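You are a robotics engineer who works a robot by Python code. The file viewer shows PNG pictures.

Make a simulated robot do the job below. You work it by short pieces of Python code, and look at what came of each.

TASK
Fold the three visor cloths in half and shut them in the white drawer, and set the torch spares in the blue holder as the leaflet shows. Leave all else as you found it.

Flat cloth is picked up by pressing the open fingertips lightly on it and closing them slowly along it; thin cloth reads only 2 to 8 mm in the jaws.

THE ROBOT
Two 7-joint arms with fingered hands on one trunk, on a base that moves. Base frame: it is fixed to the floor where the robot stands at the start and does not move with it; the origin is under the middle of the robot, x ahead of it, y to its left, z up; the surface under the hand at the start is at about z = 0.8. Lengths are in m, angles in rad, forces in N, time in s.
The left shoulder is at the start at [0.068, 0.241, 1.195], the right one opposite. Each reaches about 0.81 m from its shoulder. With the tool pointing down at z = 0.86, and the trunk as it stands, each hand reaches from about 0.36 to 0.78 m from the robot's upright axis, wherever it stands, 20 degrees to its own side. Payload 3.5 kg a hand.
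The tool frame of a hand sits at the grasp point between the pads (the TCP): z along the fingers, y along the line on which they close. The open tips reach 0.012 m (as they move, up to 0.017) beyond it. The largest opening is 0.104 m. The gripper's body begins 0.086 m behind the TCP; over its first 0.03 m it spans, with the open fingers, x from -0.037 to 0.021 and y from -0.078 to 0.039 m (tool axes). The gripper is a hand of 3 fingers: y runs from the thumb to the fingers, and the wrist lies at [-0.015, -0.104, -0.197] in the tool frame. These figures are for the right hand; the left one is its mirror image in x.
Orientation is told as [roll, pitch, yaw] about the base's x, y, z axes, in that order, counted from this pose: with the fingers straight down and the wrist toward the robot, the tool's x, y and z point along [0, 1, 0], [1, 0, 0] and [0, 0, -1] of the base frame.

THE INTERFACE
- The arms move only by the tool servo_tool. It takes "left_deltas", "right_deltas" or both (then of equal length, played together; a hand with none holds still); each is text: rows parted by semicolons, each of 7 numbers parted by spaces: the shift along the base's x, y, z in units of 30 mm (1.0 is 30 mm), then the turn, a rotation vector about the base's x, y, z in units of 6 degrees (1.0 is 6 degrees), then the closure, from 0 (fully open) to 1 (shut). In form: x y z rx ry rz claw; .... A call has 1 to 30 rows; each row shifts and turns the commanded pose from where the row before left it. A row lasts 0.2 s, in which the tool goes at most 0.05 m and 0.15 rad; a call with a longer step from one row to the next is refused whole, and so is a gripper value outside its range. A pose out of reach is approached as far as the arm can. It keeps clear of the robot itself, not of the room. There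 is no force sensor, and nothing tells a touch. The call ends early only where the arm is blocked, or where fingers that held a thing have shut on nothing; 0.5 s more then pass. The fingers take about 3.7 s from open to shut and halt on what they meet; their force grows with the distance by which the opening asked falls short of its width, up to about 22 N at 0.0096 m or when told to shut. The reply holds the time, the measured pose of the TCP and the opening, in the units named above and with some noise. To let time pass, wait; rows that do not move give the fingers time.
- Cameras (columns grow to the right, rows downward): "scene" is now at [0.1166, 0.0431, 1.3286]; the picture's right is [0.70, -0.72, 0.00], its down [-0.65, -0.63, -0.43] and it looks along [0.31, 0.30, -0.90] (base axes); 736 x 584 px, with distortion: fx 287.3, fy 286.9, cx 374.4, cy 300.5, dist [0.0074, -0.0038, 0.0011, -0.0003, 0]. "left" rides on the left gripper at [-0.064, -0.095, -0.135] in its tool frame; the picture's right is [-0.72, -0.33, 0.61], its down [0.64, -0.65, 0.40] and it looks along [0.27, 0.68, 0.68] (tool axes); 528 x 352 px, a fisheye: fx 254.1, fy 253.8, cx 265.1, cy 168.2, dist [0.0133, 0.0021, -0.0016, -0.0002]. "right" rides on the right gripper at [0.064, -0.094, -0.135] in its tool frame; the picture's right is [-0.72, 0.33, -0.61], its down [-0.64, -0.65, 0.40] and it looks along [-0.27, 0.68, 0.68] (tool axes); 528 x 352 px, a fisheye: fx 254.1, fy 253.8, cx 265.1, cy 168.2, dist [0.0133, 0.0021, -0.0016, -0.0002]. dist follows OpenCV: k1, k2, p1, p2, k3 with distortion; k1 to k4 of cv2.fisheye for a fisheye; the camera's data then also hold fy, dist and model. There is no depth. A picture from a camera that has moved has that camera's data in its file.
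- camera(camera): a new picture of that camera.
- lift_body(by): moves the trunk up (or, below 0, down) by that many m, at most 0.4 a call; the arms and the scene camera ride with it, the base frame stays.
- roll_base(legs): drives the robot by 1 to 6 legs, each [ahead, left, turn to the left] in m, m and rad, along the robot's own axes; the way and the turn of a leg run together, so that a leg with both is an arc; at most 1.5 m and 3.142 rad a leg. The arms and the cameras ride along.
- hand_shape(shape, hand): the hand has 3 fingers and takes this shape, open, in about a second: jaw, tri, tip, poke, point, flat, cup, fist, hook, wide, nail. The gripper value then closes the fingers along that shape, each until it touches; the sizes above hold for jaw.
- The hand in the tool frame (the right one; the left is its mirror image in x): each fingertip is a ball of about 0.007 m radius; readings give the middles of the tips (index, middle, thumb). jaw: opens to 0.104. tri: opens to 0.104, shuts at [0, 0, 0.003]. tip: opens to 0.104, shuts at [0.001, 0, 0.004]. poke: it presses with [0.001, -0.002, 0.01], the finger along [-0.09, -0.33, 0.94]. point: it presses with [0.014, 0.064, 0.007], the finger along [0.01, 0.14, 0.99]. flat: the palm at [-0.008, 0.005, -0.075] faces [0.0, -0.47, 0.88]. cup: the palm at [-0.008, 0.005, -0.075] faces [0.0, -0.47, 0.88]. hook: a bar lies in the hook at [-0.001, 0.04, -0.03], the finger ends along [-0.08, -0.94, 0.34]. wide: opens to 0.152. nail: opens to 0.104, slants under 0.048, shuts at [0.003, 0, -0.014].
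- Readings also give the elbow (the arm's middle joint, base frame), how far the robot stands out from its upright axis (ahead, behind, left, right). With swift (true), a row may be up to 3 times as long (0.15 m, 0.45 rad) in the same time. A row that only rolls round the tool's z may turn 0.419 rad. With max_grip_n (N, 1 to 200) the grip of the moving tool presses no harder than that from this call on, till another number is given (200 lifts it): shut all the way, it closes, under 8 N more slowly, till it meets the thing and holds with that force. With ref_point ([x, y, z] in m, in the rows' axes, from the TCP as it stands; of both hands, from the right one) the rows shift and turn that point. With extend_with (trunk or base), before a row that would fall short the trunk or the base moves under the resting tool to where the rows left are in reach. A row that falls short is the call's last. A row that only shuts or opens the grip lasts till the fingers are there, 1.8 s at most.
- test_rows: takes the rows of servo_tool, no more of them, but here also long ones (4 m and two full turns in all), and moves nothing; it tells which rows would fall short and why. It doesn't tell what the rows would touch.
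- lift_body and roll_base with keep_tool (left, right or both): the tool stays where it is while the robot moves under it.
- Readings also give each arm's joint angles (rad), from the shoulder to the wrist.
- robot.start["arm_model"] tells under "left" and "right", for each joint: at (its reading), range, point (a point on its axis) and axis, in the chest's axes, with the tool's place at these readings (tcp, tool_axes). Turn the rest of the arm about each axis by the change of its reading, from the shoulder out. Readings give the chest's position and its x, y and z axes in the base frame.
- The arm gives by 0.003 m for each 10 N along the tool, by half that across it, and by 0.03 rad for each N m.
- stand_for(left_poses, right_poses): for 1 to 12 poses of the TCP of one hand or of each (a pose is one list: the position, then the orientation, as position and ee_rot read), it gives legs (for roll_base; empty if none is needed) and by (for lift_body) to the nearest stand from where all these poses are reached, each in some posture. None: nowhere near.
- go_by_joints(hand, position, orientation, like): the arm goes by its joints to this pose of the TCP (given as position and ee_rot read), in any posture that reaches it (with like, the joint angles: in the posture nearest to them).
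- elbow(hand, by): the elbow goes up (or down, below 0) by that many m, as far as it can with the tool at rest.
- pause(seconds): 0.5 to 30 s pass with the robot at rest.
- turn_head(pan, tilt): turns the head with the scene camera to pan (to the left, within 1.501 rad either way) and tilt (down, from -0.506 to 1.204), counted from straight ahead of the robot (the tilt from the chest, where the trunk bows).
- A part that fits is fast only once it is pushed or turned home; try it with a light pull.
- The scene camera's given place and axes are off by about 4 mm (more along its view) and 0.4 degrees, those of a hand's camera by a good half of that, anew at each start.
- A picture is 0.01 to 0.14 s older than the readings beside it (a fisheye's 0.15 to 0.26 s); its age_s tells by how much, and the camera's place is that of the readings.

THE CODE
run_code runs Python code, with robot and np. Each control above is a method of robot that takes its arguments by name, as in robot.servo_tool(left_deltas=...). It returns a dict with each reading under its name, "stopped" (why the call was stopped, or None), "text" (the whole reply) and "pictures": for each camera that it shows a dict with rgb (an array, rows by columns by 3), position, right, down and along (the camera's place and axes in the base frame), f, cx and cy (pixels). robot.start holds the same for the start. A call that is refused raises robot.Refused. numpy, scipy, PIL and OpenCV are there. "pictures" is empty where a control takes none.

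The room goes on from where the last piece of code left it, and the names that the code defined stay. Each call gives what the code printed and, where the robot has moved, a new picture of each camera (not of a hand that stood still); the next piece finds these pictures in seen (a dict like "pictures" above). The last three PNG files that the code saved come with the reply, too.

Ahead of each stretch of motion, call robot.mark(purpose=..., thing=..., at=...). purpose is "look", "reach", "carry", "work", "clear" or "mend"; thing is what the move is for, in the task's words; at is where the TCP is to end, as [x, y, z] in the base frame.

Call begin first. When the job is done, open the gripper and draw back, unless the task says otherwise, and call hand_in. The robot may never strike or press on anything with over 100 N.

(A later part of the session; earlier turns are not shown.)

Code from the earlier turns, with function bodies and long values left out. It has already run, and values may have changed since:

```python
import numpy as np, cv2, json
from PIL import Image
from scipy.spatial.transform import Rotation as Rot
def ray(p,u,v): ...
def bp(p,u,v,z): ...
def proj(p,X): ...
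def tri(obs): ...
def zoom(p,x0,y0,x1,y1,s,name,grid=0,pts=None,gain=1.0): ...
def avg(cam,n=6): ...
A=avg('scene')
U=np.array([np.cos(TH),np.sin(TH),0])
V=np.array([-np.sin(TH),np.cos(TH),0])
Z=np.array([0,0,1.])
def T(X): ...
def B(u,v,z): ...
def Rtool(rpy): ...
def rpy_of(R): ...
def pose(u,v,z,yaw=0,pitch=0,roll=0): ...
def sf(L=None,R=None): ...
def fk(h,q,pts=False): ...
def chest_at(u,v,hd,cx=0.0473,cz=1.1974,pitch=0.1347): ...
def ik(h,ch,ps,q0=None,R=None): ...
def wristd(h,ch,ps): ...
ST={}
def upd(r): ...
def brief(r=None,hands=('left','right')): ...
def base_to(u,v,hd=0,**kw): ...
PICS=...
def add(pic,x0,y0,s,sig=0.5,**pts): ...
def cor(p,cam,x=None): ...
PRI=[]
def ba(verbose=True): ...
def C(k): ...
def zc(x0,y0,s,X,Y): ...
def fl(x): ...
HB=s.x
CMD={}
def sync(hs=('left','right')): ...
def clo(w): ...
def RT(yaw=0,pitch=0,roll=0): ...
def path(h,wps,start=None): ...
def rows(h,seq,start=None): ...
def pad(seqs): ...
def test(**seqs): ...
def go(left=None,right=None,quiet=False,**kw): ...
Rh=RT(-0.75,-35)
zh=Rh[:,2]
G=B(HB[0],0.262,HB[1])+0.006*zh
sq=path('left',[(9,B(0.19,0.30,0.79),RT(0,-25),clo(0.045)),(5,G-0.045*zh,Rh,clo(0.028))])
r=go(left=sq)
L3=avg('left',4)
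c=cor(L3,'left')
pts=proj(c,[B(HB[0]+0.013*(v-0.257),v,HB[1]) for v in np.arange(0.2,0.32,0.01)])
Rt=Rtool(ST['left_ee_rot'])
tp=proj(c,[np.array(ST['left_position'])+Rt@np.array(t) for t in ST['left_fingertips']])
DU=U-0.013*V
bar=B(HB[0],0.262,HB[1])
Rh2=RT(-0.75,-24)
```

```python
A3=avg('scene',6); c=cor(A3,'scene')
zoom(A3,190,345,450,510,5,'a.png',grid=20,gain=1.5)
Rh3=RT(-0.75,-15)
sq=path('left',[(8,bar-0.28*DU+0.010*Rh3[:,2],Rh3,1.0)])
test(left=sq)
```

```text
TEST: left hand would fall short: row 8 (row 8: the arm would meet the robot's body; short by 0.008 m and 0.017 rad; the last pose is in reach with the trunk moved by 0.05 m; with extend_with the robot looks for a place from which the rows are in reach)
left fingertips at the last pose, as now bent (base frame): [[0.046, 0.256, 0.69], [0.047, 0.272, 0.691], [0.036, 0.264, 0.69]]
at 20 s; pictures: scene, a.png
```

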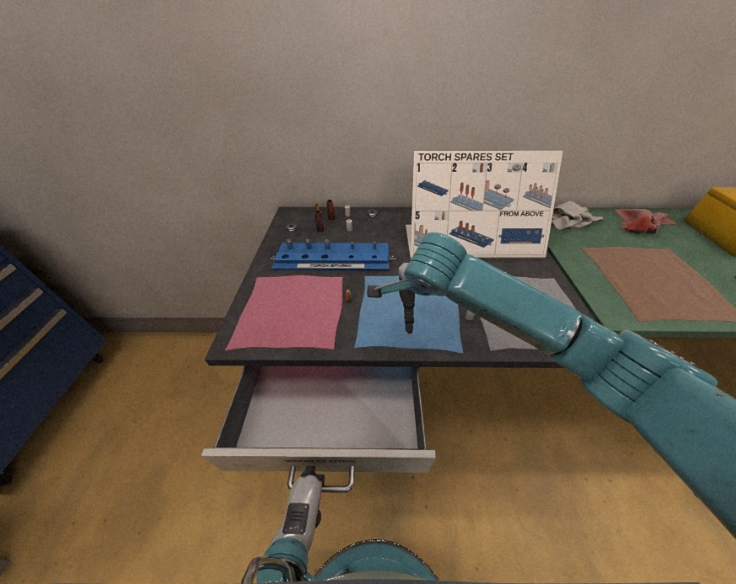

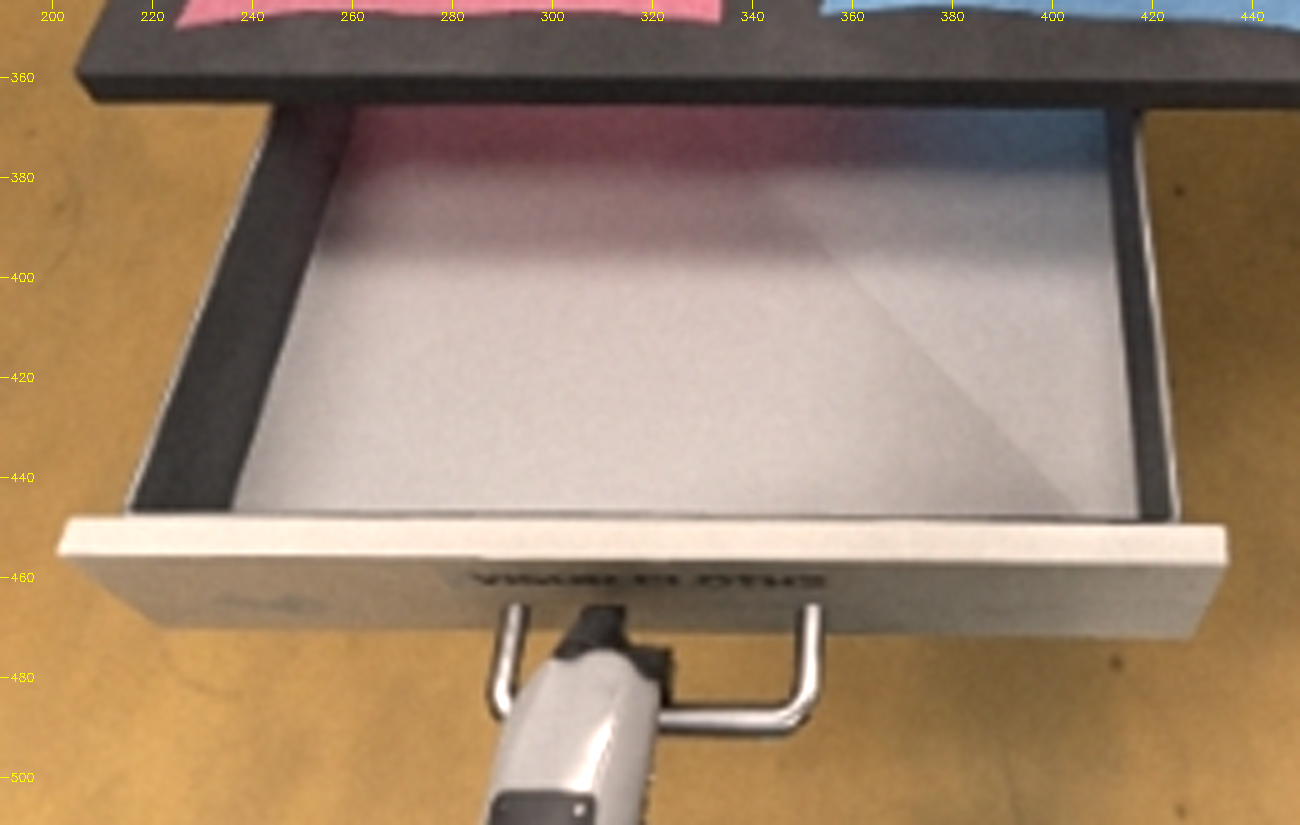

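```python
c=cor(A3,'scene')
f_=lambda X,Y,z:T(bp(c,*zc(190,345,5,X,Y),z))
print('front top',f_(57,555,0.769),f_(68,517,0.769),f_(1228,565,0.769),f_(1225,526,0.769))
print('front bottom',f_(162,627,0.66),f_(1191,639,0.66))
for z in (0.75,0.755,0.76): print('wall top',z,f_(130,510,z),f_(274,105,z),f_(1174,518,z),f_(1140,110,z))
for z in (0.66,0.665,0.67,0.675,0.68): print('floor',z,f_(232,510,z),f_(320,245,z),f_(1139,518,z),f_(1105,110,z))
print('diag',f_(1080,512,0.67),f_(790,205,0.67))
```

```text
front top [0.1113 0.4749 0.769 ] [0.1244 0.4762 0.769 ] [0.106  0.0398 0.769 ] [0.1193 0.0389 0.769 ]
front bottom [0.1137 0.4782 0.66  ] [0.1073 0.0389 0.66  ]
wall top 0.75 [0.1326 0.4635 0.75  ] [0.3134 0.4636 0.75  ] [0.1278 0.0547 0.75  ] [0.3088 0.0484 0.75  ]
wall top 0.755 [0.1311 0.4609 0.755 ] [0.3104 0.4611 0.755 ] [0.1263 0.0555 0.755 ] [0.3058 0.0493 0.755 ]
wall top 0.76 [0.1296 0.4583 0.76  ] [0.3073 0.4585 0.76  ] [0.1248 0.0563 0.76  ] [0.3028 0.0502 0.76  ]
floor 0.66 [0.1602 0.4638 0.66  ] [0.2862 0.4609 0.66  ] [0.155  0.0559 0.66  ] [0.3629 0.0522 0.66  ]
floor 0.665 [0.1586 0.4616 0.665 ] [0.2838 0.4587 0.665 ] [0.1535 0.0566 0.665 ] [0.3599 0.0529 0.665 ]
floor 0.67 [0.1571 0.4593 0.67  ] [0.2813 0.4565 0.67  ] [0.152  0.0573 0.67  ] [0.3569 0.0537 0.67  ]
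floor 0.675 [0.1555 0.4571 0.675 ] [0.2789 0.4542 0.675 ] [0.1505 0.0579 0.675 ] [0.3539 0.0544 0.675 ]
floor 0.68 [0.154  0.4548 0.68  ] [0.2764 0.452  0.68  ] [0.149  0.0586 0.68  ] [0.3509 0.0551 0.68  ]
diag [0.1545 0.0832 0.67  ] [0.3019 0.2209 0.67  ]
at 20 s; pictures: none, as the robot has not moved
```

```python
Rh3=RT(-0.75,-17); Gp=bar-0.265*DU+0.011*Rh3[:,2]
robot.mark(purpose="work", thing="white drawer", at=list(Gp))
r=go(left=path('left',[(7,Gp,Rh3,1.0)]))
print(r['left_fingertips'])
```

```text
t=21.4 stopped=None 
  left uvz=[-0.0011  0.2654  0.69  ] rpy=[ -0.1 -17.2  -0.3] w=0.0000 q=[-0.6, 0.37, -0.75, 1.984, -1.312, -0.813, 1.466]
  err left [ 1.   0.  -1.4] [-0.15 -0.16  0.4 ]
[[-0.007, 0.0036, 0.0033], [0.0093, 0.0021, 0.0026], [-0.0014, -0.0058, 0.0008]]
at 21 s; pictures: scene, left
```

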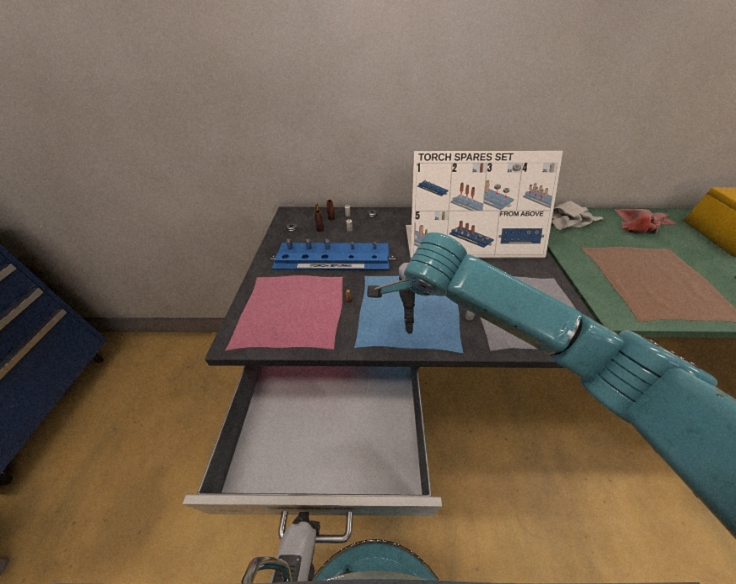

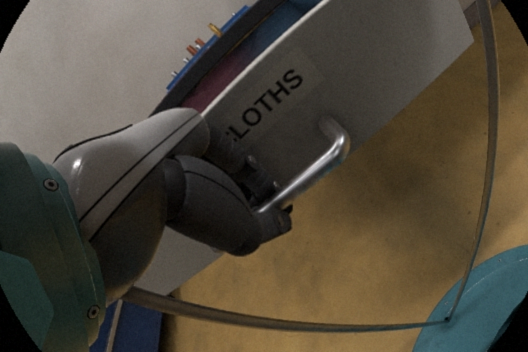

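```python
def topview(p,cam,u0,u1,v0,v1,z,res=0.001):
    c=cor(p,cam); us=np.arange(u1,u0,-res); vs=np.arange(v1,v0,-res)
    UU,VV=np.meshgrid(us,vs,indexing='ij'); X=UU[...,None]*U+VV[...,None]*V+z*Z
    uv=proj(c,X.reshape(-1,3)).reshape(len(us),len(vs),2).astype(np.float32)
    return cv2.remap(p['rgb'],uv[...,0],uv[...,1],cv2.INTER_CUBIC),us,vs
def showtop(p,cam,u0,u1,v0,v1,z,name,res=0.0005,step=0.05,gain=1.2,pts=None):
    im,us,vs=topview(p,cam,u0,u1,v0,v1,z,res); im=np.clip(im*gain,0,255).astype(np.uint8).copy()
    for u in np.arange(np.ceil(u0/step)*step,u1,step):
        y=int(round((u1-u)/res)); cv2.line(im,(0,y),(10,y),(255,255,0),1); cv2.putText(im,'%.2f'%u,(12,y+4),0,0.4,(255,255,0),1)
        for v in np.arange(np.ceil(v0/step)*step,v1,step): cv2.circle(im,(int(round((v1-v)/res)),y),1,(255,255,0),-1)
    for v in np.arange(np.ceil(v0/step)*step,v1,step):
        x=int(round((v1-v)/res)); cv2.line(im,(x,0),(x,10),(255,255,0),1); cv2.putText(im,'%.2f'%v,(x-14,22),0,0.4,(255,255,0),1)
    for q in (pts or []): cv2.drawMarker(im,(int(round((v1-q[1])/res)),int(round((u1-q[0])/res))),(0,255,0),cv2.MARKER_CROSS,11,1)
    Image.fromarray(im).save(name)
showtop(A,'scene',0.28,0.65,-0.42,0.54,0.801,'a.png',res=0.0007)
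im,us,vs=topview(A,'scene',0.3,0.606,-0.42,0.54,0.801)
g=im.astype(float).max(2)
def edges(v):
    j=np.argmin(abs(vs-v)); col=cv2.GaussianBlur(g[:,j-3:j+4].mean(1)[:,None],(1,5),0)[:,0]; d=np.gradient(col)
    far=us[np.argmax(d[:50])]; near=us[-60:][np.argmin(d[-60:])]; return round(near,4),round(far,4),round((near+far)/2,4)
for v in (0.165,0.155,0.145,-0.015,-0.025,-0.035,0.47,0.46,0.28,0.27,-0.14,-0.15): print(v,edges(v))
```

```text
0.165 (np.float64(0.333), np.float64(0.581), np.float64(0.457))
0.155 (np.float64(0.334), np.float64(0.581), np.float64(0.4575))
0.145 (np.float64(0.334), np.float64(0.58), np.float64(0.457))
-0.015 (np.float64(0.321), np.float64(0.57), np.float64(0.4455))
-0.025 (np.float64(0.319), np.float64(0.568), np.float64(0.4435))
-0.035 (np.float64(0.316), np.float64(0.567), np.float64(0.4415))
0.47 (np.float64(0.349), np.float64(0.577), np.float64(0.463))
0.46 (np.float64(0.342), np.float64(0.578), np.float64(0.46))
0.28 (np.float64(0.33), np.float64(0.578), np.float64(0.454))
0.27 (np.float64(0.328), np.float64(0.578), np.float64(0.453))
-0.14 (np.float64(0.324), np.float64(0.572), np.float64(0.448))
-0.15 (np.float64(0.326), np.float64(0.573), np.float64(0.4495))
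at 21 s; pictures: a.png
```

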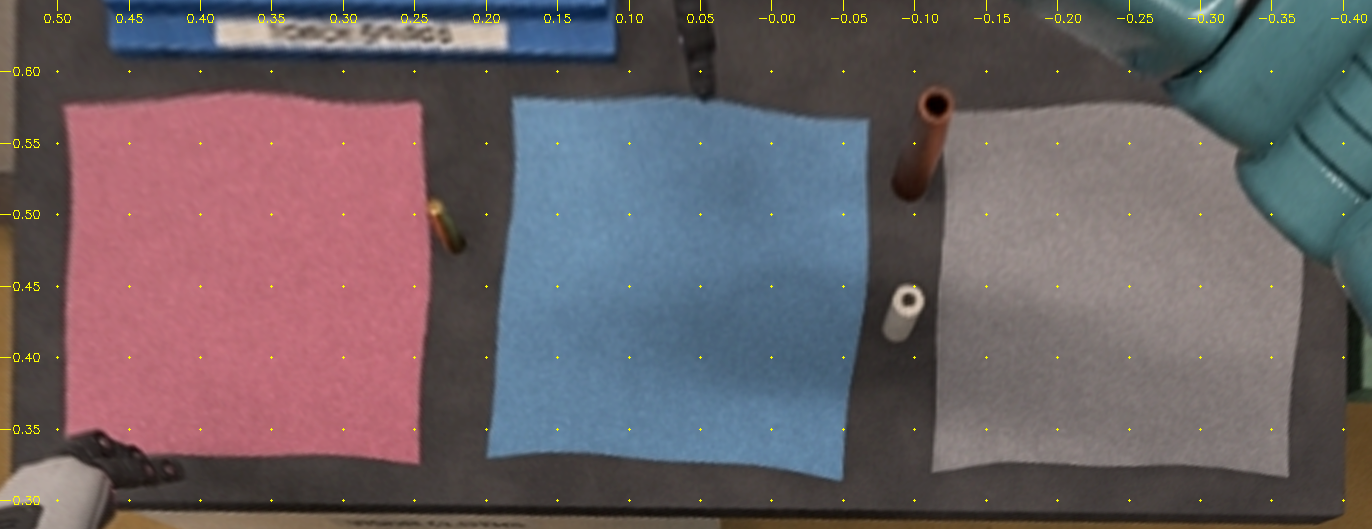

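```python
p0,Rc,_=CMD['left']
PLf=np.array([0.457,0.157]); PRt=np.array([0.443,-0.031]); yawc=-4.2
Rg=RT(yawc,1.0)
W0=0.06
sL=[(p0,Rc,clo(0.021))]
sL+=path('left',[(3,p0+0.04*Z-0.004*U,None,clo(0.022)),(4,B(0.03,0.275,0.84),RT(-1,-10),clo(0.03)),(8,B(0.30,0.21,0.89),RT(yawc,0),clo(W0)),(6,B(*PLf,0.85),Rg,clo(W0))],sL[-1])
n=len(sL)
sR=[CMD['right']]*4+path('right',[(10,B(0.41,-0.01,0.895),RT(yawc,0),clo(W0)),(n-14,B(*PRt,0.85),Rg,clo(W0))])
print(len(sL),len(sR))
test(left=sL,right=sR)
def lay(h,st,v,yw=0):
    return path(h,[(2,st[0]-0.038*Z,None,None),(3,B(0.44,T(st[0])[1],0.95),None,None),(4,B(0.10,v,0.93),RT(yw,0),None),(3,B(0.085,v,0.80),RT(yw,5),None),(4,B(0.22,v,0.685),RT(yw,25),None)],st)
a=lay('left',sL[-1],0.334);b=lay('right',sR[-1],0.146)
test(left=[sL[4],sL[8],sL[12],sL[16],sL[-1]]+a,right=[sR[4],sR[8],sR[12],sR[16],sR[-1]]+b)
```

```text
22 22
TEST: left hand would fall short: row 3, 4, 5, 6, 7, 8, 9, 10, 11, 12, 13, 14, 15 (row 3: the arm would meet the robot's body; short by 0.014 m and 0.0 rad; another posture of the arm reaches the last pose; with extend_with the robot looks for a place from which the rows are in reach)
left fingertips at the last pose, as now bent (base frame): [[0.482, 0.044, 0.846], [0.485, 0.061, 0.847], [0.474, 0.052, 0.849]]
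right fingertips at the last pose, as now bent (base frame): [[0.482, -0.14, 0.846], [0.478, -0.156, 0.845], [0.369, -0.111, 0.849]]
TEST: left hand would fall short: row 1, 2, 3, 4, 5, 6, 7, 8, 9, 10, 11, 12, 13, 14, 15, 16, 17, 18 (row 1: the arm would meet the robot's body; short by 0.054 m and 0.0 rad; another posture of the arm reaches the last pose; with extend_with the robot looks for a place from which the rows are in reach)
right hand would fall short: row 14, 15, 16, 17, 18 (row 14: the arm would meet the robot's body; short by 0.035 m and 0.0 rad; another posture of the arm reaches the last pose; with extend_with the robot looks for a place from which the rows are in reach)
left fingertips at the last pose, as now bent (base frame): [[0.289, 0.27, 0.68], [0.291, 0.286, 0.682], [0.283, 0.277, 0.687]]
right fingertips at the last pose, as now bent (base frame): [[0.298, 0.088, 0.658], [0.295, 0.071, 0.656], [0.194, 0.106, 0.708]]
at 21 s; pictures: scene
```

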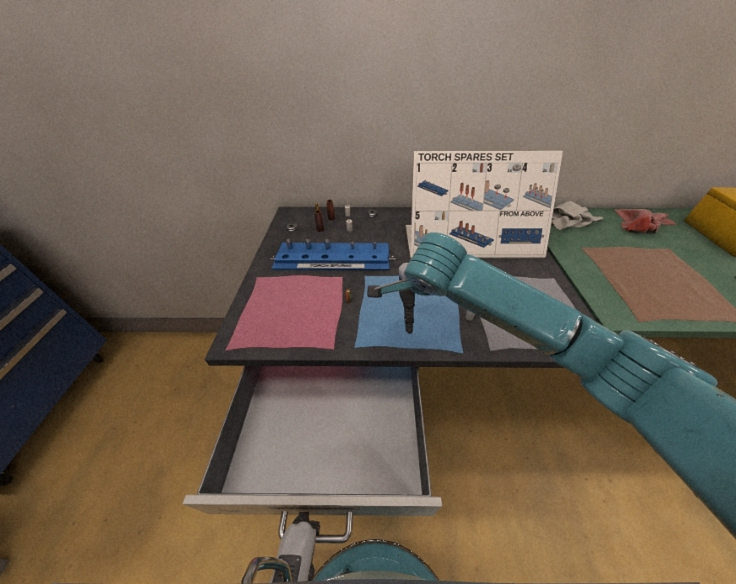

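```python
import re
def tt(**seqs):
    seqs=pad(seqs)
    try: t=robot.test_rows(**{h+'_deltas':rows(h,s) for h,s in seqs.items()})['text']
    except robot.Refused as e: return 'refused '+str(e)
    return ' | '.join(l[:170] for l in t.split('\n') if 'fingertips' not in l)
for yaw in (0,15):
  for z,pit in [(0.93,0),(0.85,0),(0.80,0),(0.80,15),(0.8,25),(0.72,0),(0.685,0),(0.685,20)]:
    sq=[(B(0.30,0.146,0.93),RT(yaw,0),0.9),(B(0.26,0.146,z),RT(yaw,pit),0.9)]+[(B(u,0.146,z),RT(yaw,pit),0.9) for u in np.arange(0.24,0.03,-0.02)]
    t=tt(right=sq); m=re.search(r'\(row (\d+): ([^;]*)',t)
    print(yaw,z,pit,(round(0.26-0.02*(int(m.group(1))-2),2),m.group(2)) if m else t[:60])
p0,Rc,_=CMD['left']
for name,wp in dict(
 a=[(2,p0+0.028*Z,RT(-5,-10),None),(4,B(0.01,0.34,0.78),RT(-20,-5),None),(4,B(0.08,0.36,0.85),RT(-15,0),None)],
 b=[(2,p0+0.028*Z,RT(-10,-14),None),(4,B(0.0,0.35,0.77),RT(-25,-10),None),(4,B(0.06,0.38,0.85),RT(-20,0),None)],
 ).items():
    print(name,tt(left=path('left',wp+[(6,B(0.30,0.25,0.89),RT(yawc,0),clo(W0)),(6,B(*PLf,0.85),Rg,clo(W0))])))
```

```text
0 0.93 0 (0.12, "the arm would meet the robot's body")
0 0.85 0 (0.12, "the arm would meet the robot's body")
0 0.8 0 (0.12, "the arm would meet the robot's body")
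0 0.8 15 (0.06, "the arm would meet the robot's body")
0 0.8 25 every row is in reach
0 0.72 0 (0.06, "the arm would meet the robot's body")
0 0.685 0 (0.04, "the arm would meet the robot's body")
0 0.685 20 every row is in reach
15 0.93 0 (0.12, "the arm would meet the robot's body")
15 0.85 0 (0.12, "the arm would meet the robot's body")
15 0.8 0 (0.1, "the arm would meet the robot's body")
15 0.8 15 (0.06, "the arm would meet the robot's body")
15 0.8 25 every row is in reach
15 0.72 0 (0.06, "the arm would meet the robot's body")
15 0.685 0 every row is in reach
15 0.685 20 every row is in reach
a left hand would fall short: row 6, 7, 8, 9, 10, 11 (row 6: joint 4 at its end (1 is at the shoulder); short by 0.004 m and 0.0 rad; another posture of the arm reaches the
b left hand would fall short: row 1, 2, 3, 4, 5, 6, 7, 8, 9, 10, 11, 12, 13, 14 (row 1: the arm would meet the robot's body; short by 0.006 m and 0.035 rad; another posture
at 21 s; pictures: scene
```

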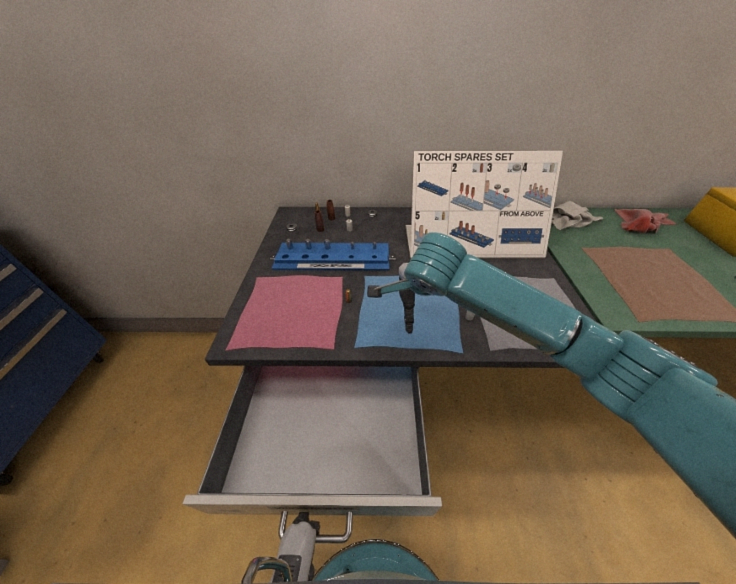

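```python
p0,Rc,_=CMD['left']
opts=dict(
 a=[(2,p0+0.026*Z+0.002*U,RT(-3,-13),None),(4,B(0.0,0.38,0.755),RT(-22,-10),None),(4,B(0.05,0.43,0.83),RT(-25,0),None),(3,B(0.15,0.38,0.87),RT(-15,0),None)],
 b=[(2,p0+0.026*Z+0.002*U,RT(-3,-13),None),(4,B(0.0,0.38,0.755),RT(-10,-12),None),(4,B(0.03,0.44,0.82),RT(-10,-8),None),(3,B(0.14,0.40,0.87),RT(-8,0),None)],
 c=[(2,p0+0.026*Z+0.002*U,RT(-3,-13),None),(3,B(0.0,0.33,0.745),RT(-12,-12),None),(3,B(0.01,0.40,0.795),RT(-15,-10),None),(3,B(0.12,0.39,0.85),RT(-10,-3),None)],
 )
for name,wp in opts.items():
    print(name,tt(left=path('left',wp+[(5,B(0.31,0.25,0.89),RT(yawc,0),clo(W0)),(6,B(*PLf,0.85),Rg,clo(W0))])))
```

```text
a left hand would fall short: row 9, 10, 11, 12, 13 (row 9: joint 4 at its end (1 is at the shoulder); short by 0.026 m and 0.052 rad; another posture of the arm reaches th
b left hand would fall short: row 9, 10, 11, 12, 13, 14, 15 (row 9: joint 4 at its end (1 is at the shoulder); short by 0.008 m and 0.0 rad; another posture of the arm reac
c left hand would fall short: row 8, 9, 10, 11, 12, 13, 14, 15, 16, 17 (row 8: joint 4 at its end (1 is at the shoulder); short by 0.005 m and 0.0 rad; another posture of t
at 21 s; pictures: scene
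```

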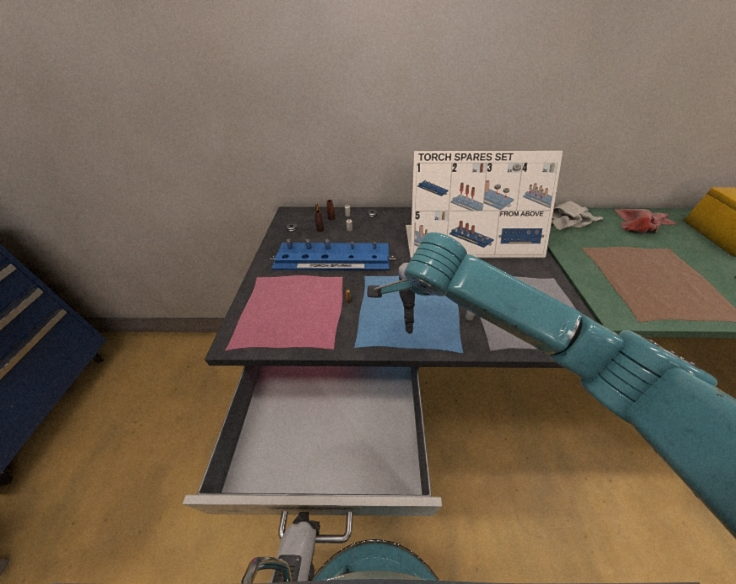

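```python
opts=dict(
 a=[(2,p0+0.026*Z+0.002*U,RT(-3,-13),None),(3,B(0.0,0.33,0.745),RT(-10,-15),None),(3,B(0.01,0.385,0.80),RT(-12,-28),None),(3,B(0.12,0.37,0.835),RT(-10,-18),None)],
 b=[(2,p0+0.026*Z+0.002*U,RT(-3,-13),None),(3,B(0.0,0.34,0.745),RT(-14,-15),None),(3,B(0.01,0.40,0.80),RT(-18,-28),None),(3,B(0.12,0.38,0.835),RT(-14,-18),None)],
 )
for name,wp in opts.items():
    print(name,tt(left=path('left',wp+[(5,B(0.31,0.25,0.88),RT(yawc,-3),clo(W0)),(6,B(*PLf,0.85),Rg,clo(W0))])))
```

```text
a left hand would fall short: row 3, 11, 12, 13, 14 (row 3: the arm would meet the robot's body; short by 0.007 m and 0.017 rad; another posture of the arm reaches the last
b left hand would fall short: row 3, 4, 5, 6, 7, 8, 11 (row 3: the arm would meet the robot's body; short by 0.011 m and 0.035 rad; another posture of the arm reaches the l
at 21 s; pictures: scene
```

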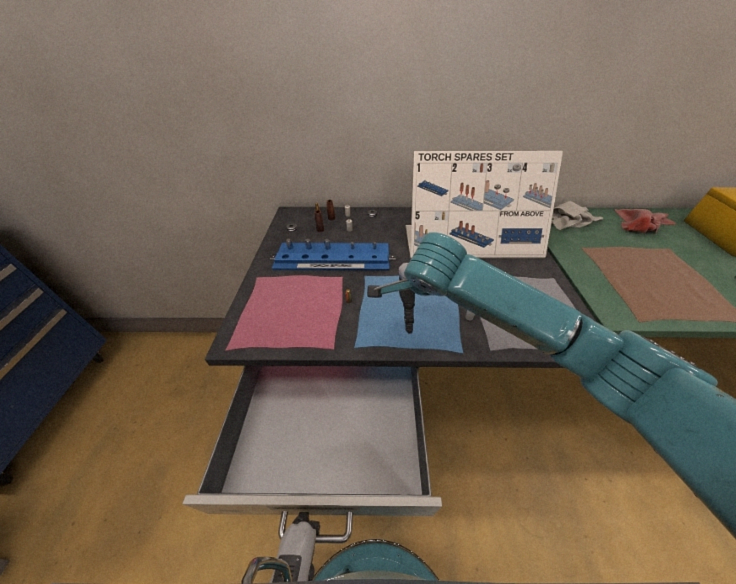

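```python
import itertools
okk=[]
for y1,p1,y2,p2,v2 in itertools.product((0,-8),(-10,),(0,-12),(-18,-26),(0.39,0.43)):
    wp=[(2,p0+0.024*Z+0.002*U+0.005*V,RT(y1/2,-12),None),(3,B(0.0,0.33,0.74),RT(y1,p1),None),(4,B(0.01,v2,0.80),RT(y2,p2),None),(4,B(0.15,0.39,0.835),RT(y2,-12),None)]
    t=tt(left=path('left',wp+[(5,B(0.32,0.26,0.88),RT(yawc,-3),clo(W0)),(6,B(*PLf,0.85),Rg,clo(W0))]))
    print(y1,p1,y2,p2,v2,t[:130])
    if 'every' in t: okk.append(wp)
```

```text
0 -10 0 -18 0.39 left hand would fall short: row 10, 11, 12, 13, 14, 15, 16 (row 10: joint 4 at its end (1 is at the shoulder); short by 0.011 m an
0 -10 0 -18 0.43 left hand would fall short: row 11, 12, 13, 14, 15, 16, 17 (row 11: joint 4 at its end (1 is at the shoulder); short by 0.04 m and
0 -10 0 -26 0.39 left hand would fall short: row 11, 12, 13, 14, 15 (row 11: joint 4 at its end (1 is at the shoulder); short by 0.01 m and 0.017 r
0 -10 0 -26 0.43 left hand would fall short: row 12, 13, 14, 15 (row 12: joint 4 at its end (1 is at the shoulder); short by 0.047 m and 0.087 rad;
0 -10 -12 -18 0.39 left hand would fall short: row 10, 11, 12, 14, 15 (row 10: joint 4 at its end (1 is at the shoulder); short by 0.004 m and 0.0 ra
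0 -10 -12 -18 0.43 left hand would fall short: row 11 (row 11: joint 4 at its end (1 is at the shoulder); short by 0.009 m and 0.0 rad; another postu
0 -10 -12 -26 0.39 left hand would fall short: row 12 (row 12: joint 4 at its end (1 is at the shoulder); short by 0.034 m and 0.07 rad; another post
0 -10 -12 -26 0.43 every row is in reach
-8 -10 0 -18 0.39 left hand would fall short: row 10, 11, 12, 13, 14, 15, 16 (row 10: joint 4 at its end (1 is at the shoulder); short by 0.011 m an
-8 -10 0 -18 0.43 left hand would fall short: row 11, 12, 13, 14, 15, 16, 17 (row 11: joint 4 at its end (1 is at the shoulder); short by 0.04 m and
-8 -10 0 -26 0.39 left hand would fall short: row 11, 12, 13, 14, 15 (row 11: joint 4 at its end (1 is at the shoulder); short by 0.01 m and 0.017 r
-8 -10 0 -26 0.43 left hand would fall short: row 12, 13, 14, 15 (row 12: joint 4 at its end (1 is at the shoulder); short by 0.047 m and 0.087 rad;
-8 -10 -12 -18 0.39 left hand would fall short: row 10, 11, 12, 14, 15 (row 10: joint 4 at its end (1 is at the shoulder); short by 0.004 m and 0.0 ra
-8 -10 -12 -18 0.43 left hand would fall short: row 11 (row 11: joint 4 at its end (1 is at the shoulder); short by 0.009 m and 0.0 rad; another postu
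-8 -10 -12 -26 0.39 left hand would fall short: row 12 (row 12: joint 4 at its end (1 is at the shoulder); short by 0.034 m and 0.07 rad; another post
-8 -10 -12 -26 0.43 every row is in reach
at 21 s; pictures: scene
```

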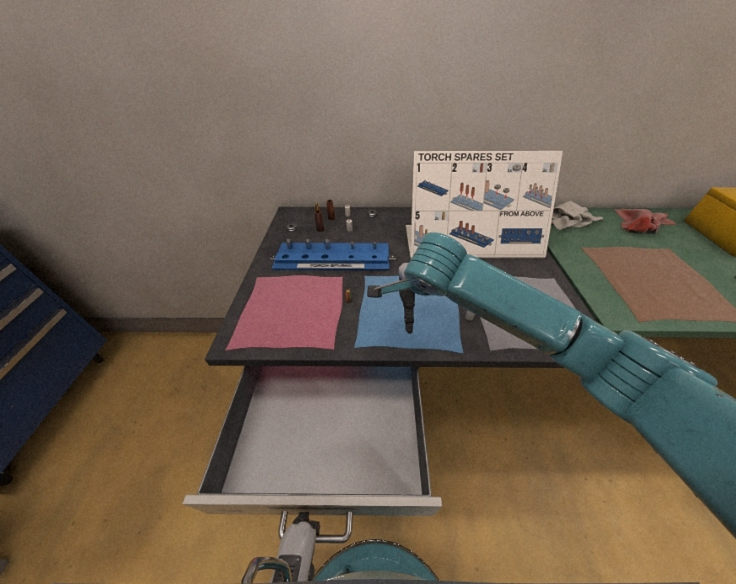

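```python
def subdiv(seqs):
    hs=list(seqs); prev={h:CMD[h] for h in hs}; out={h:[] for h in hs}
    for i in range(len(seqs[hs[0]])):
        k=1
        for h in hs:
            a,b=prev[h],seqs[h][i]
            k=max(k,int(np.ceil(np.linalg.norm(b[0]-a[0])/0.049)),int(np.ceil(Rot.from_matrix(b[1]@a[1].T).magnitude()/0.147)))
        for h in hs:
            a,b=prev[h],seqs[h][i]; w=Rot.from_matrix(b[1]@a[1].T).as_rotvec()
            for j in range(1,k+1): out[h].append((a[0]+(b[0]-a[0])*j/k,Rot.from_rotvec(w*j/k).as_matrix()@a[1],a[2]+(b[2]-a[2])*j/k))
            prev[h]=b
    return out
_go=go
def go(left=None,right=None,**kw):
    return _go(**subdiv(pad({h:s for h,s in(('left',left),('right',right)) if s})),**kw)
wp=[(2,p0+0.027*Z+0.002*U+0.004*V,RT(-4,-12),clo(0.021)),(3,B(0.0,0.33,0.743),RT(-8,-10),None),(4,B(0.01,0.43,0.80),RT(-12,-26),clo(0.025)),(4,B(0.15,0.39,0.835),RT(-12,-12),clo(0.04)),(6,B(0.32,0.26,0.88),RT(yawc,-3),clo(W0)),(6,B(*PLf,0.85),Rg,clo(W0))]
o=(p0,Rc,clo(0.021))
sL=[o]+path('left',wp,o)
sR=[CMD['right']]*10+path('right',[(9,B(0.41,-0.01,0.895),RT(yawc,0),clo(0.07)),(len(sL)-19,B(*PRt,0.85),Rg,clo(W0))])
t=tt(left=sL,right=sR); print(t)
if 'short' not in t:
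    robot.mark(purpose="reach", thing="blue visor cloth", at=list(B(*PLf,0.85)))
    r=go(left=sL,right=sR); print(r['left_fingertips'],r['right_fingertips'])
```

```text
every row is in reach
t=28.2 stopped=None 
  left uvz=[0.4565 0.1566 0.85  ] rpy=[ 0.1  0.9 -4.1] w=0.0591 q=[1.157, -0.096, -0.897, 0.81, 0.305, -1.119, 0.688]
  right uvz=[ 0.4425 -0.0312  0.8499] rpy=[ 0.   1.  -4.4] w=0.0607 q=[1.098, 0.426, -1.011, 1.272, 0.524, -1.19, 0.815]
  err left [-0.5 -0.4  0. ] [ 0.09 -0.11  0.1 ]
  err right [-0.5 -0.2 -0.1] [-0.01 -0.02 -0.19]
[[-0.0066, 0.0371, 0.0038], [0.0104, 0.036, 0.004], [-0.0001, -0.0375, 0.0033]] [[0.0053, 0.0371, 0.0039], [-0.011, 0.0371, 0.0042], [-0.0006, -0.0364, 0.0035]]
at 28 s; pictures: scene, right, left
```

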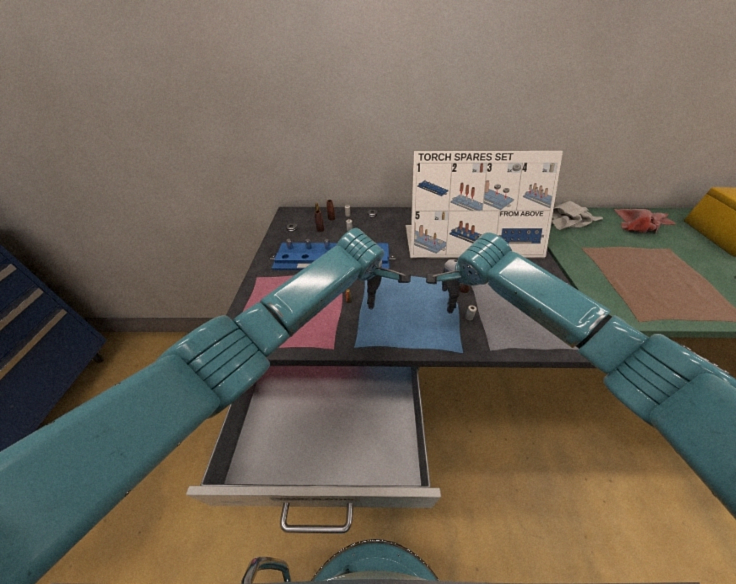

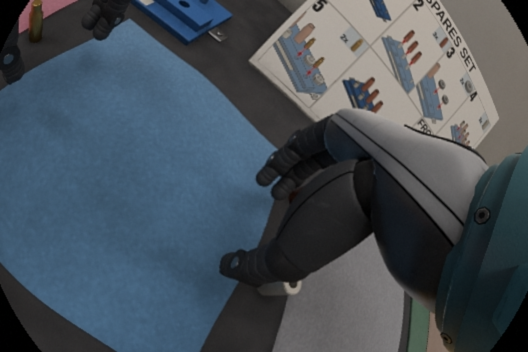

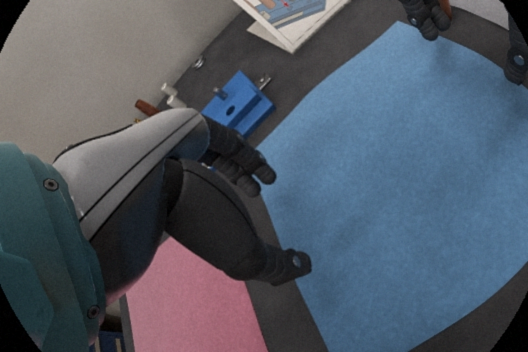

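```python
R4=avg('right',8); L4=avg('left',8); A4=avg('scene',6)
zoom(R4,0,0,528,200,2.75,'a.png',grid=20,gain=1.5)
zoom(L4,130,0,528,220,3.5,'b.png',grid=20,gain=1.4)
zoom(A4,170,345,460,550,4,'c.png',grid=20,gain=1.4)
```

```text
at 28 s; pictures: a.png, b.png, c.png
```

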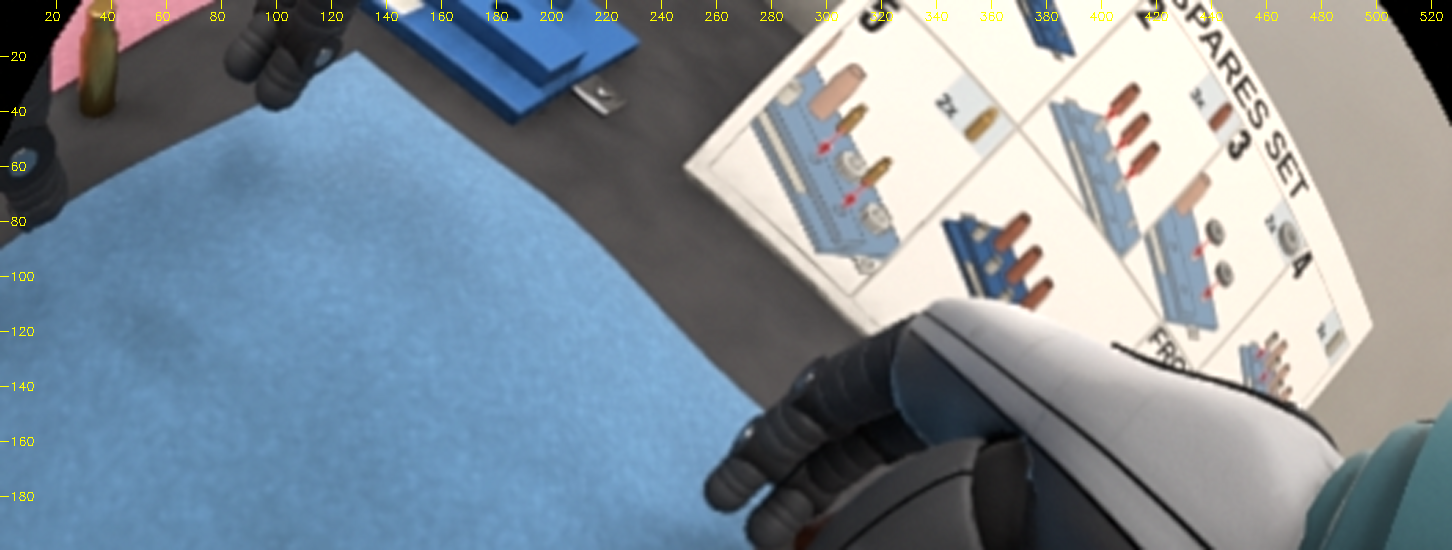

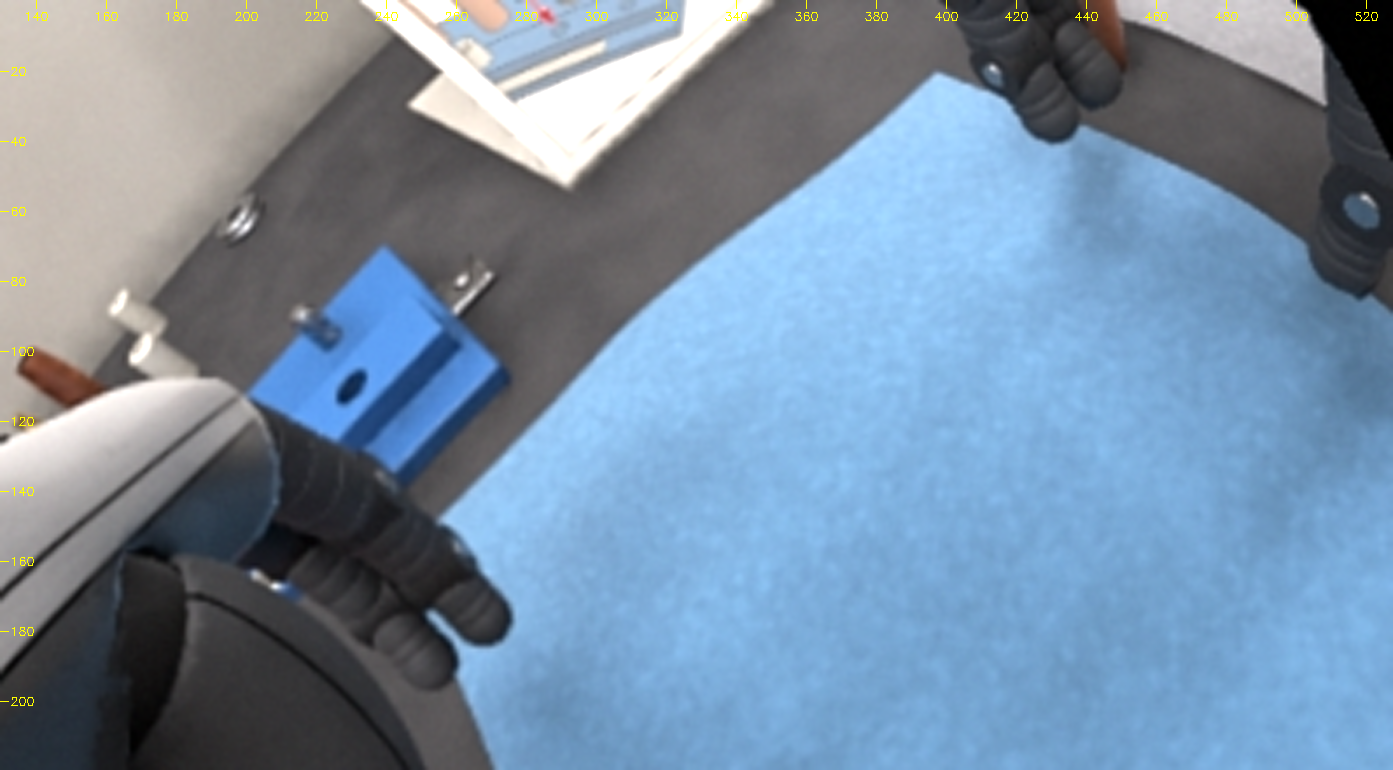

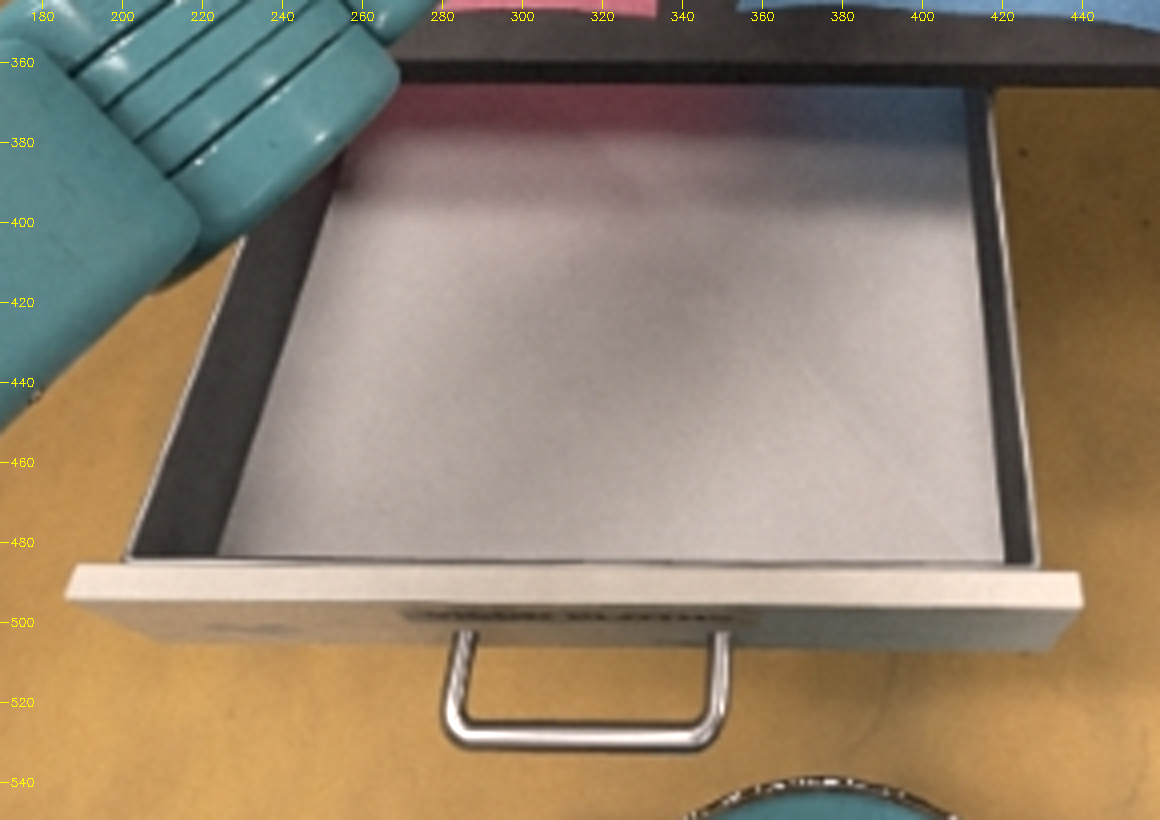

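```python
PICS['R4']=('right',R4); PICS['L4']=('left',L4)
add('R4',0,0,2.75,hFR=(641,43),bFL=(357,51),lBL=(683,166),lTR=(1373,324),hNRb=(513,125))
add('L4',130,0,3.5,hFR=(384,245),h5=(352,386),bFR=(937,71),lBL=(570,189),hNRb=(511,380))
add('R0',0,0,2.5,hNRb=(472,461),lBL=(640,502)); add('R2',0,0,2.5,hNRb=(648,265),lBL=(742,290))
add('R4',0,0,2.75,sig=0.9,ri=(727,489),rm=(770,524),li=(276,88),lm=(243,63))
add('L4',130,0,3.5,sig=0.9,li=(484,617),lm=(430,661),ri=(1053,115),rm=(1097,84))
def tipw(h,i): return np.array(ST[h+'_position'])+Rtool(ST[h+'_ee_rot'])@np.array(ST[h+'_fingertips'][i])
for n,(h,i) in dict(ri=('right',0),rm=('right',1),li=('left',0),lm=('left',1)).items():
    PRI.append(lambda d,n=n,X=tipw(h,i):(d[n]-X)/0.001)
PRI.append(lambda d:np.array([d[k][2]-d['bFL'][2] for k in('bFR','bNL','bNR','pFL','pFR','pNL','pNR','gNL')])/0.0005)
P=ba()
c=cor(A4,'scene'); f_=lambda X,Y,z:T(bp(c,*zc(170,345,4,X,Y),z))
print('front top',f_(66,598,0.769),f_(78,564,0.769),f_(1083,608,0.769),f_(1079,573,0.769),'bar',f_(580,737,0.702))
```

```text
scene [-0.24  0.2   0.28] [-1.6  2.5 -7.4] sd [0.13 0.1  0.09] [1.2 1.5 1.3]
left [-0.21 -0.05 -0.19] [-1.2  1.1 -0.5] sd [0.15 0.13 0.13] [0.9 0.9 1. ]
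right [0.01 0.07 0.16] [-0.2  0.4  3.1] sd [0.12 0.14 0.1 ] [0.9 0.7 1. ]
rms 0.47732287007066965 []
bFL [0.5811 0.1804 0.8019] [1.1 0.7 1.1]
bFR [ 0.5652 -0.0692  0.802 ] [1.1 1.  1.1]
bNL [0.3283 0.1988 0.8019] [0.8 0.7 1.1]
bNR [ 0.3125 -0.0507  0.802 ] [0.9 0.9 1.1]
dBL [0.3036 0.4764 0.6595] [1.9 1.2 2.6]
dBR [0.297  0.0352 0.6631] [1.1 1.1 2.3]
dTR [0.294  0.0363 0.7689] [1.8 1.2 4.5]
gNL [ 0.3183 -0.114   0.8022] [0.9 1.1 1.2]
h1 [0.6487 0.4223 0.822 ] [2.9 1.2 2. ]
h2 [0.648  0.3629 0.8218] [1.8 1.1 1.6]
h3 [0.6469 0.3024 0.8221] [2.1 1.1 1.8]
h4 [0.6464 0.2227 0.8218] [2.1 0.9 1.9]
h5 [0.6449 0.1521 0.8226] [2.1 0.8 1.8]
hFR [0.734  0.1068 0.8098] [2.9 1.  2. ]
hNRb [0.6074 0.108  0.8007] [1.6 0.7 1.6]
lBL [0.6645 0.0393 0.8037] [2.1 1.1 1.8]
lTL [0.8165 0.0381 1.0657] [2.8 1.4 1.3]
lTR [ 0.814  -0.383   1.0662] [3.2 3.4 1.7]
labL [0.6108 0.3828 0.8103] [2.  1.4 2. ]
labR [0.6128 0.1819 0.8077] [1.8 0.8 1.9]
li [0.493  0.1474 0.8457] [0.8 0.7 0.8]
lm [0.4938 0.1638 0.8455] [0.9 0.8 0.8]
pFL [0.5761 0.4949 0.802 ] [1.8 1.2 1.1]
pFR [0.5772 0.2447 0.8018] [1.2 0.8 1.1]
pNL [0.3222 0.4955 0.8019] [1.6 1.  1.1]
pNR [0.3242 0.2451 0.8019] [0.9 0.7 1.1]
ri [ 0.4799 -0.0282  0.8453] [0.7 0.8 0.8]
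rm [ 0.4786 -0.0447  0.8449] [0.7 0.8 0.8]
tFL [1.0022 0.5286 0.7975] [5.6 1.9 3. ]
front top [0.0496 0.4755 0.769 ] [0.0621 0.4759 0.769 ] [0.0439 0.0397 0.769 ] [0.0566 0.0394 0.769 ] bar [0.0082 0.2593 0.702 ]
at 28 s; pictures: none, as the robot has not moved
```

```python
Rg=RT(yawc,-0.7)
robot.mark(purpose="reach", thing="blue visor cloth", at=list(B(*PLf,0.811)))
r=go(left=path('left',[(3,B(*PLf,0.819),Rg,None),(3,B(*PLf,0.811),None,None)]),right=path('right',[(3,B(*PRt,0.819),Rg,None),(3,B(*PRt,0.811),None,None)]))
print(r['left_fingertips'],r['right_fingertips'])
```

```text
t=29.9 stopped=None 
  left uvz=[0.4565 0.1566 0.8127] rpy=[ 0.2 -0.7 -4.1] w=0.0591 q=[1.201, -0.068, -1.178, 0.726, 0.45, -0.962, 0.836]
  right uvz=[ 0.443  -0.0311  0.8125] rpy=[ 0.1 -0.6 -4.3] w=0.0589 q=[1.042, 0.41, -1.03, 1.218, 0.457, -1.082, 0.843]
  err left [-0.5 -0.4  1.7] [ 0.22 -0.05  0.1 ]
  err right [ 0.  -0.1  1.5] [ 0.15  0.09 -0.13]
[[-0.0066, 0.0371, 0.0038], [0.0104, 0.036, 0.004], [-0.0001, -0.0375, 0.0033]] [[0.0053, 0.0371, 0.0039], [-0.011, 0.0371, 0.0042], [-0.0008, -0.0377, 0.0028]]
at 30 s; pictures: scene, right, left
```

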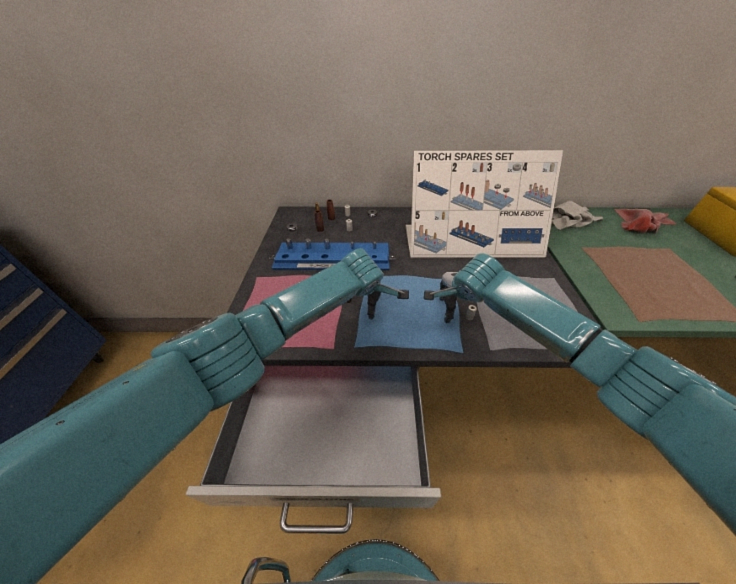

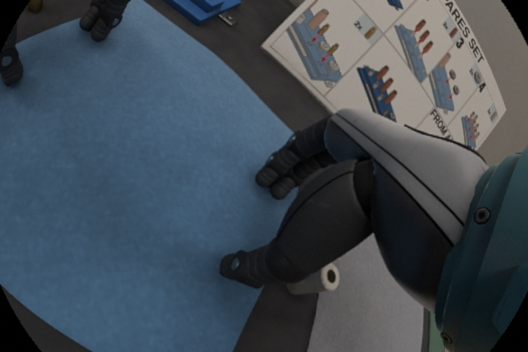

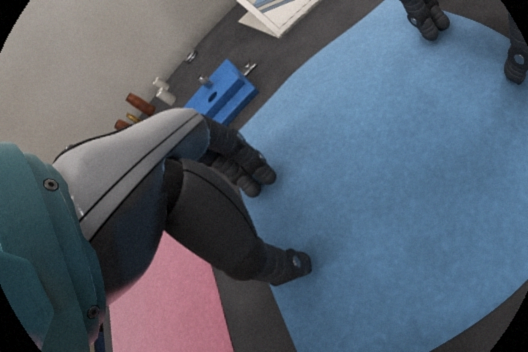

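```python
robot.mark(purpose="work", thing="blue visor cloth", at=list(B(*PLf,0.811)))
r=go(left=path('left',[(14,None,None,1.0),(2,None,None,1.0)]),right=path('right',[(14,None,None,1.0),(2,None,None,1.0)]))
print(r['left_fingertips'],r['right_fingertips'])
```

```text
t=34.1 stopped=None 
  left uvz=[0.4558 0.1563 0.8127] rpy=[ 0.1 -0.7 -4.1] w=0.0076 q=[1.199, -0.068, -1.176, 0.73, 0.452, -0.963, 0.836]
  right uvz=[ 0.4425 -0.0307  0.8122] rpy=[ 0.1 -0.7 -4.4] w=0.0067 q=[1.04, 0.41, -1.03, 1.22, 0.456, -1.082, 0.846]
  err left [-1.2 -0.7  1.7] [ 0.11 -0.02  0.1 ]
  err right [-0.5  0.3  1.2] [ 0.11 -0.02 -0.19]
[[-0.0074, 0.01, 0.0029], [0.0109, 0.009, 0.002], [-0.0008, -0.0022, 0.0]] [[0.0062, 0.0093, 0.0027], [-0.0107, 0.0074, 0.0019], [0.001, -0.0033, 0.0003]]
at 34 s; pictures: scene, right, left
```

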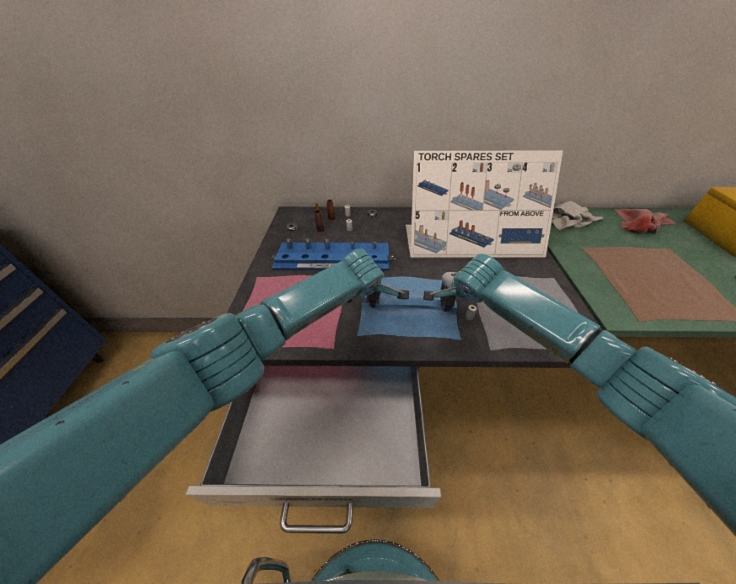

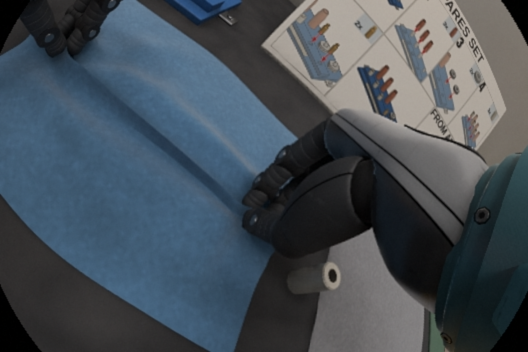

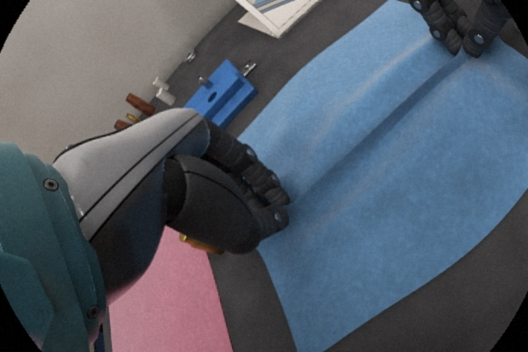

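```python
R5=avg('right',6); L5=avg('left',6); A5=avg('scene',6)
zoom(R5,0,0,360,352,3,'a.png',gain=1.7)
showtop(A5,'scene',0.28,0.65,-0.12,0.26,0.802,'b.png',res=0.0005)
showtop(L5,'left',0.28,0.65,-0.12,0.26,0.802,'c.png',res=0.0005)
```

```text
at 34 s; pictures: a.png, b.png, c.png
```

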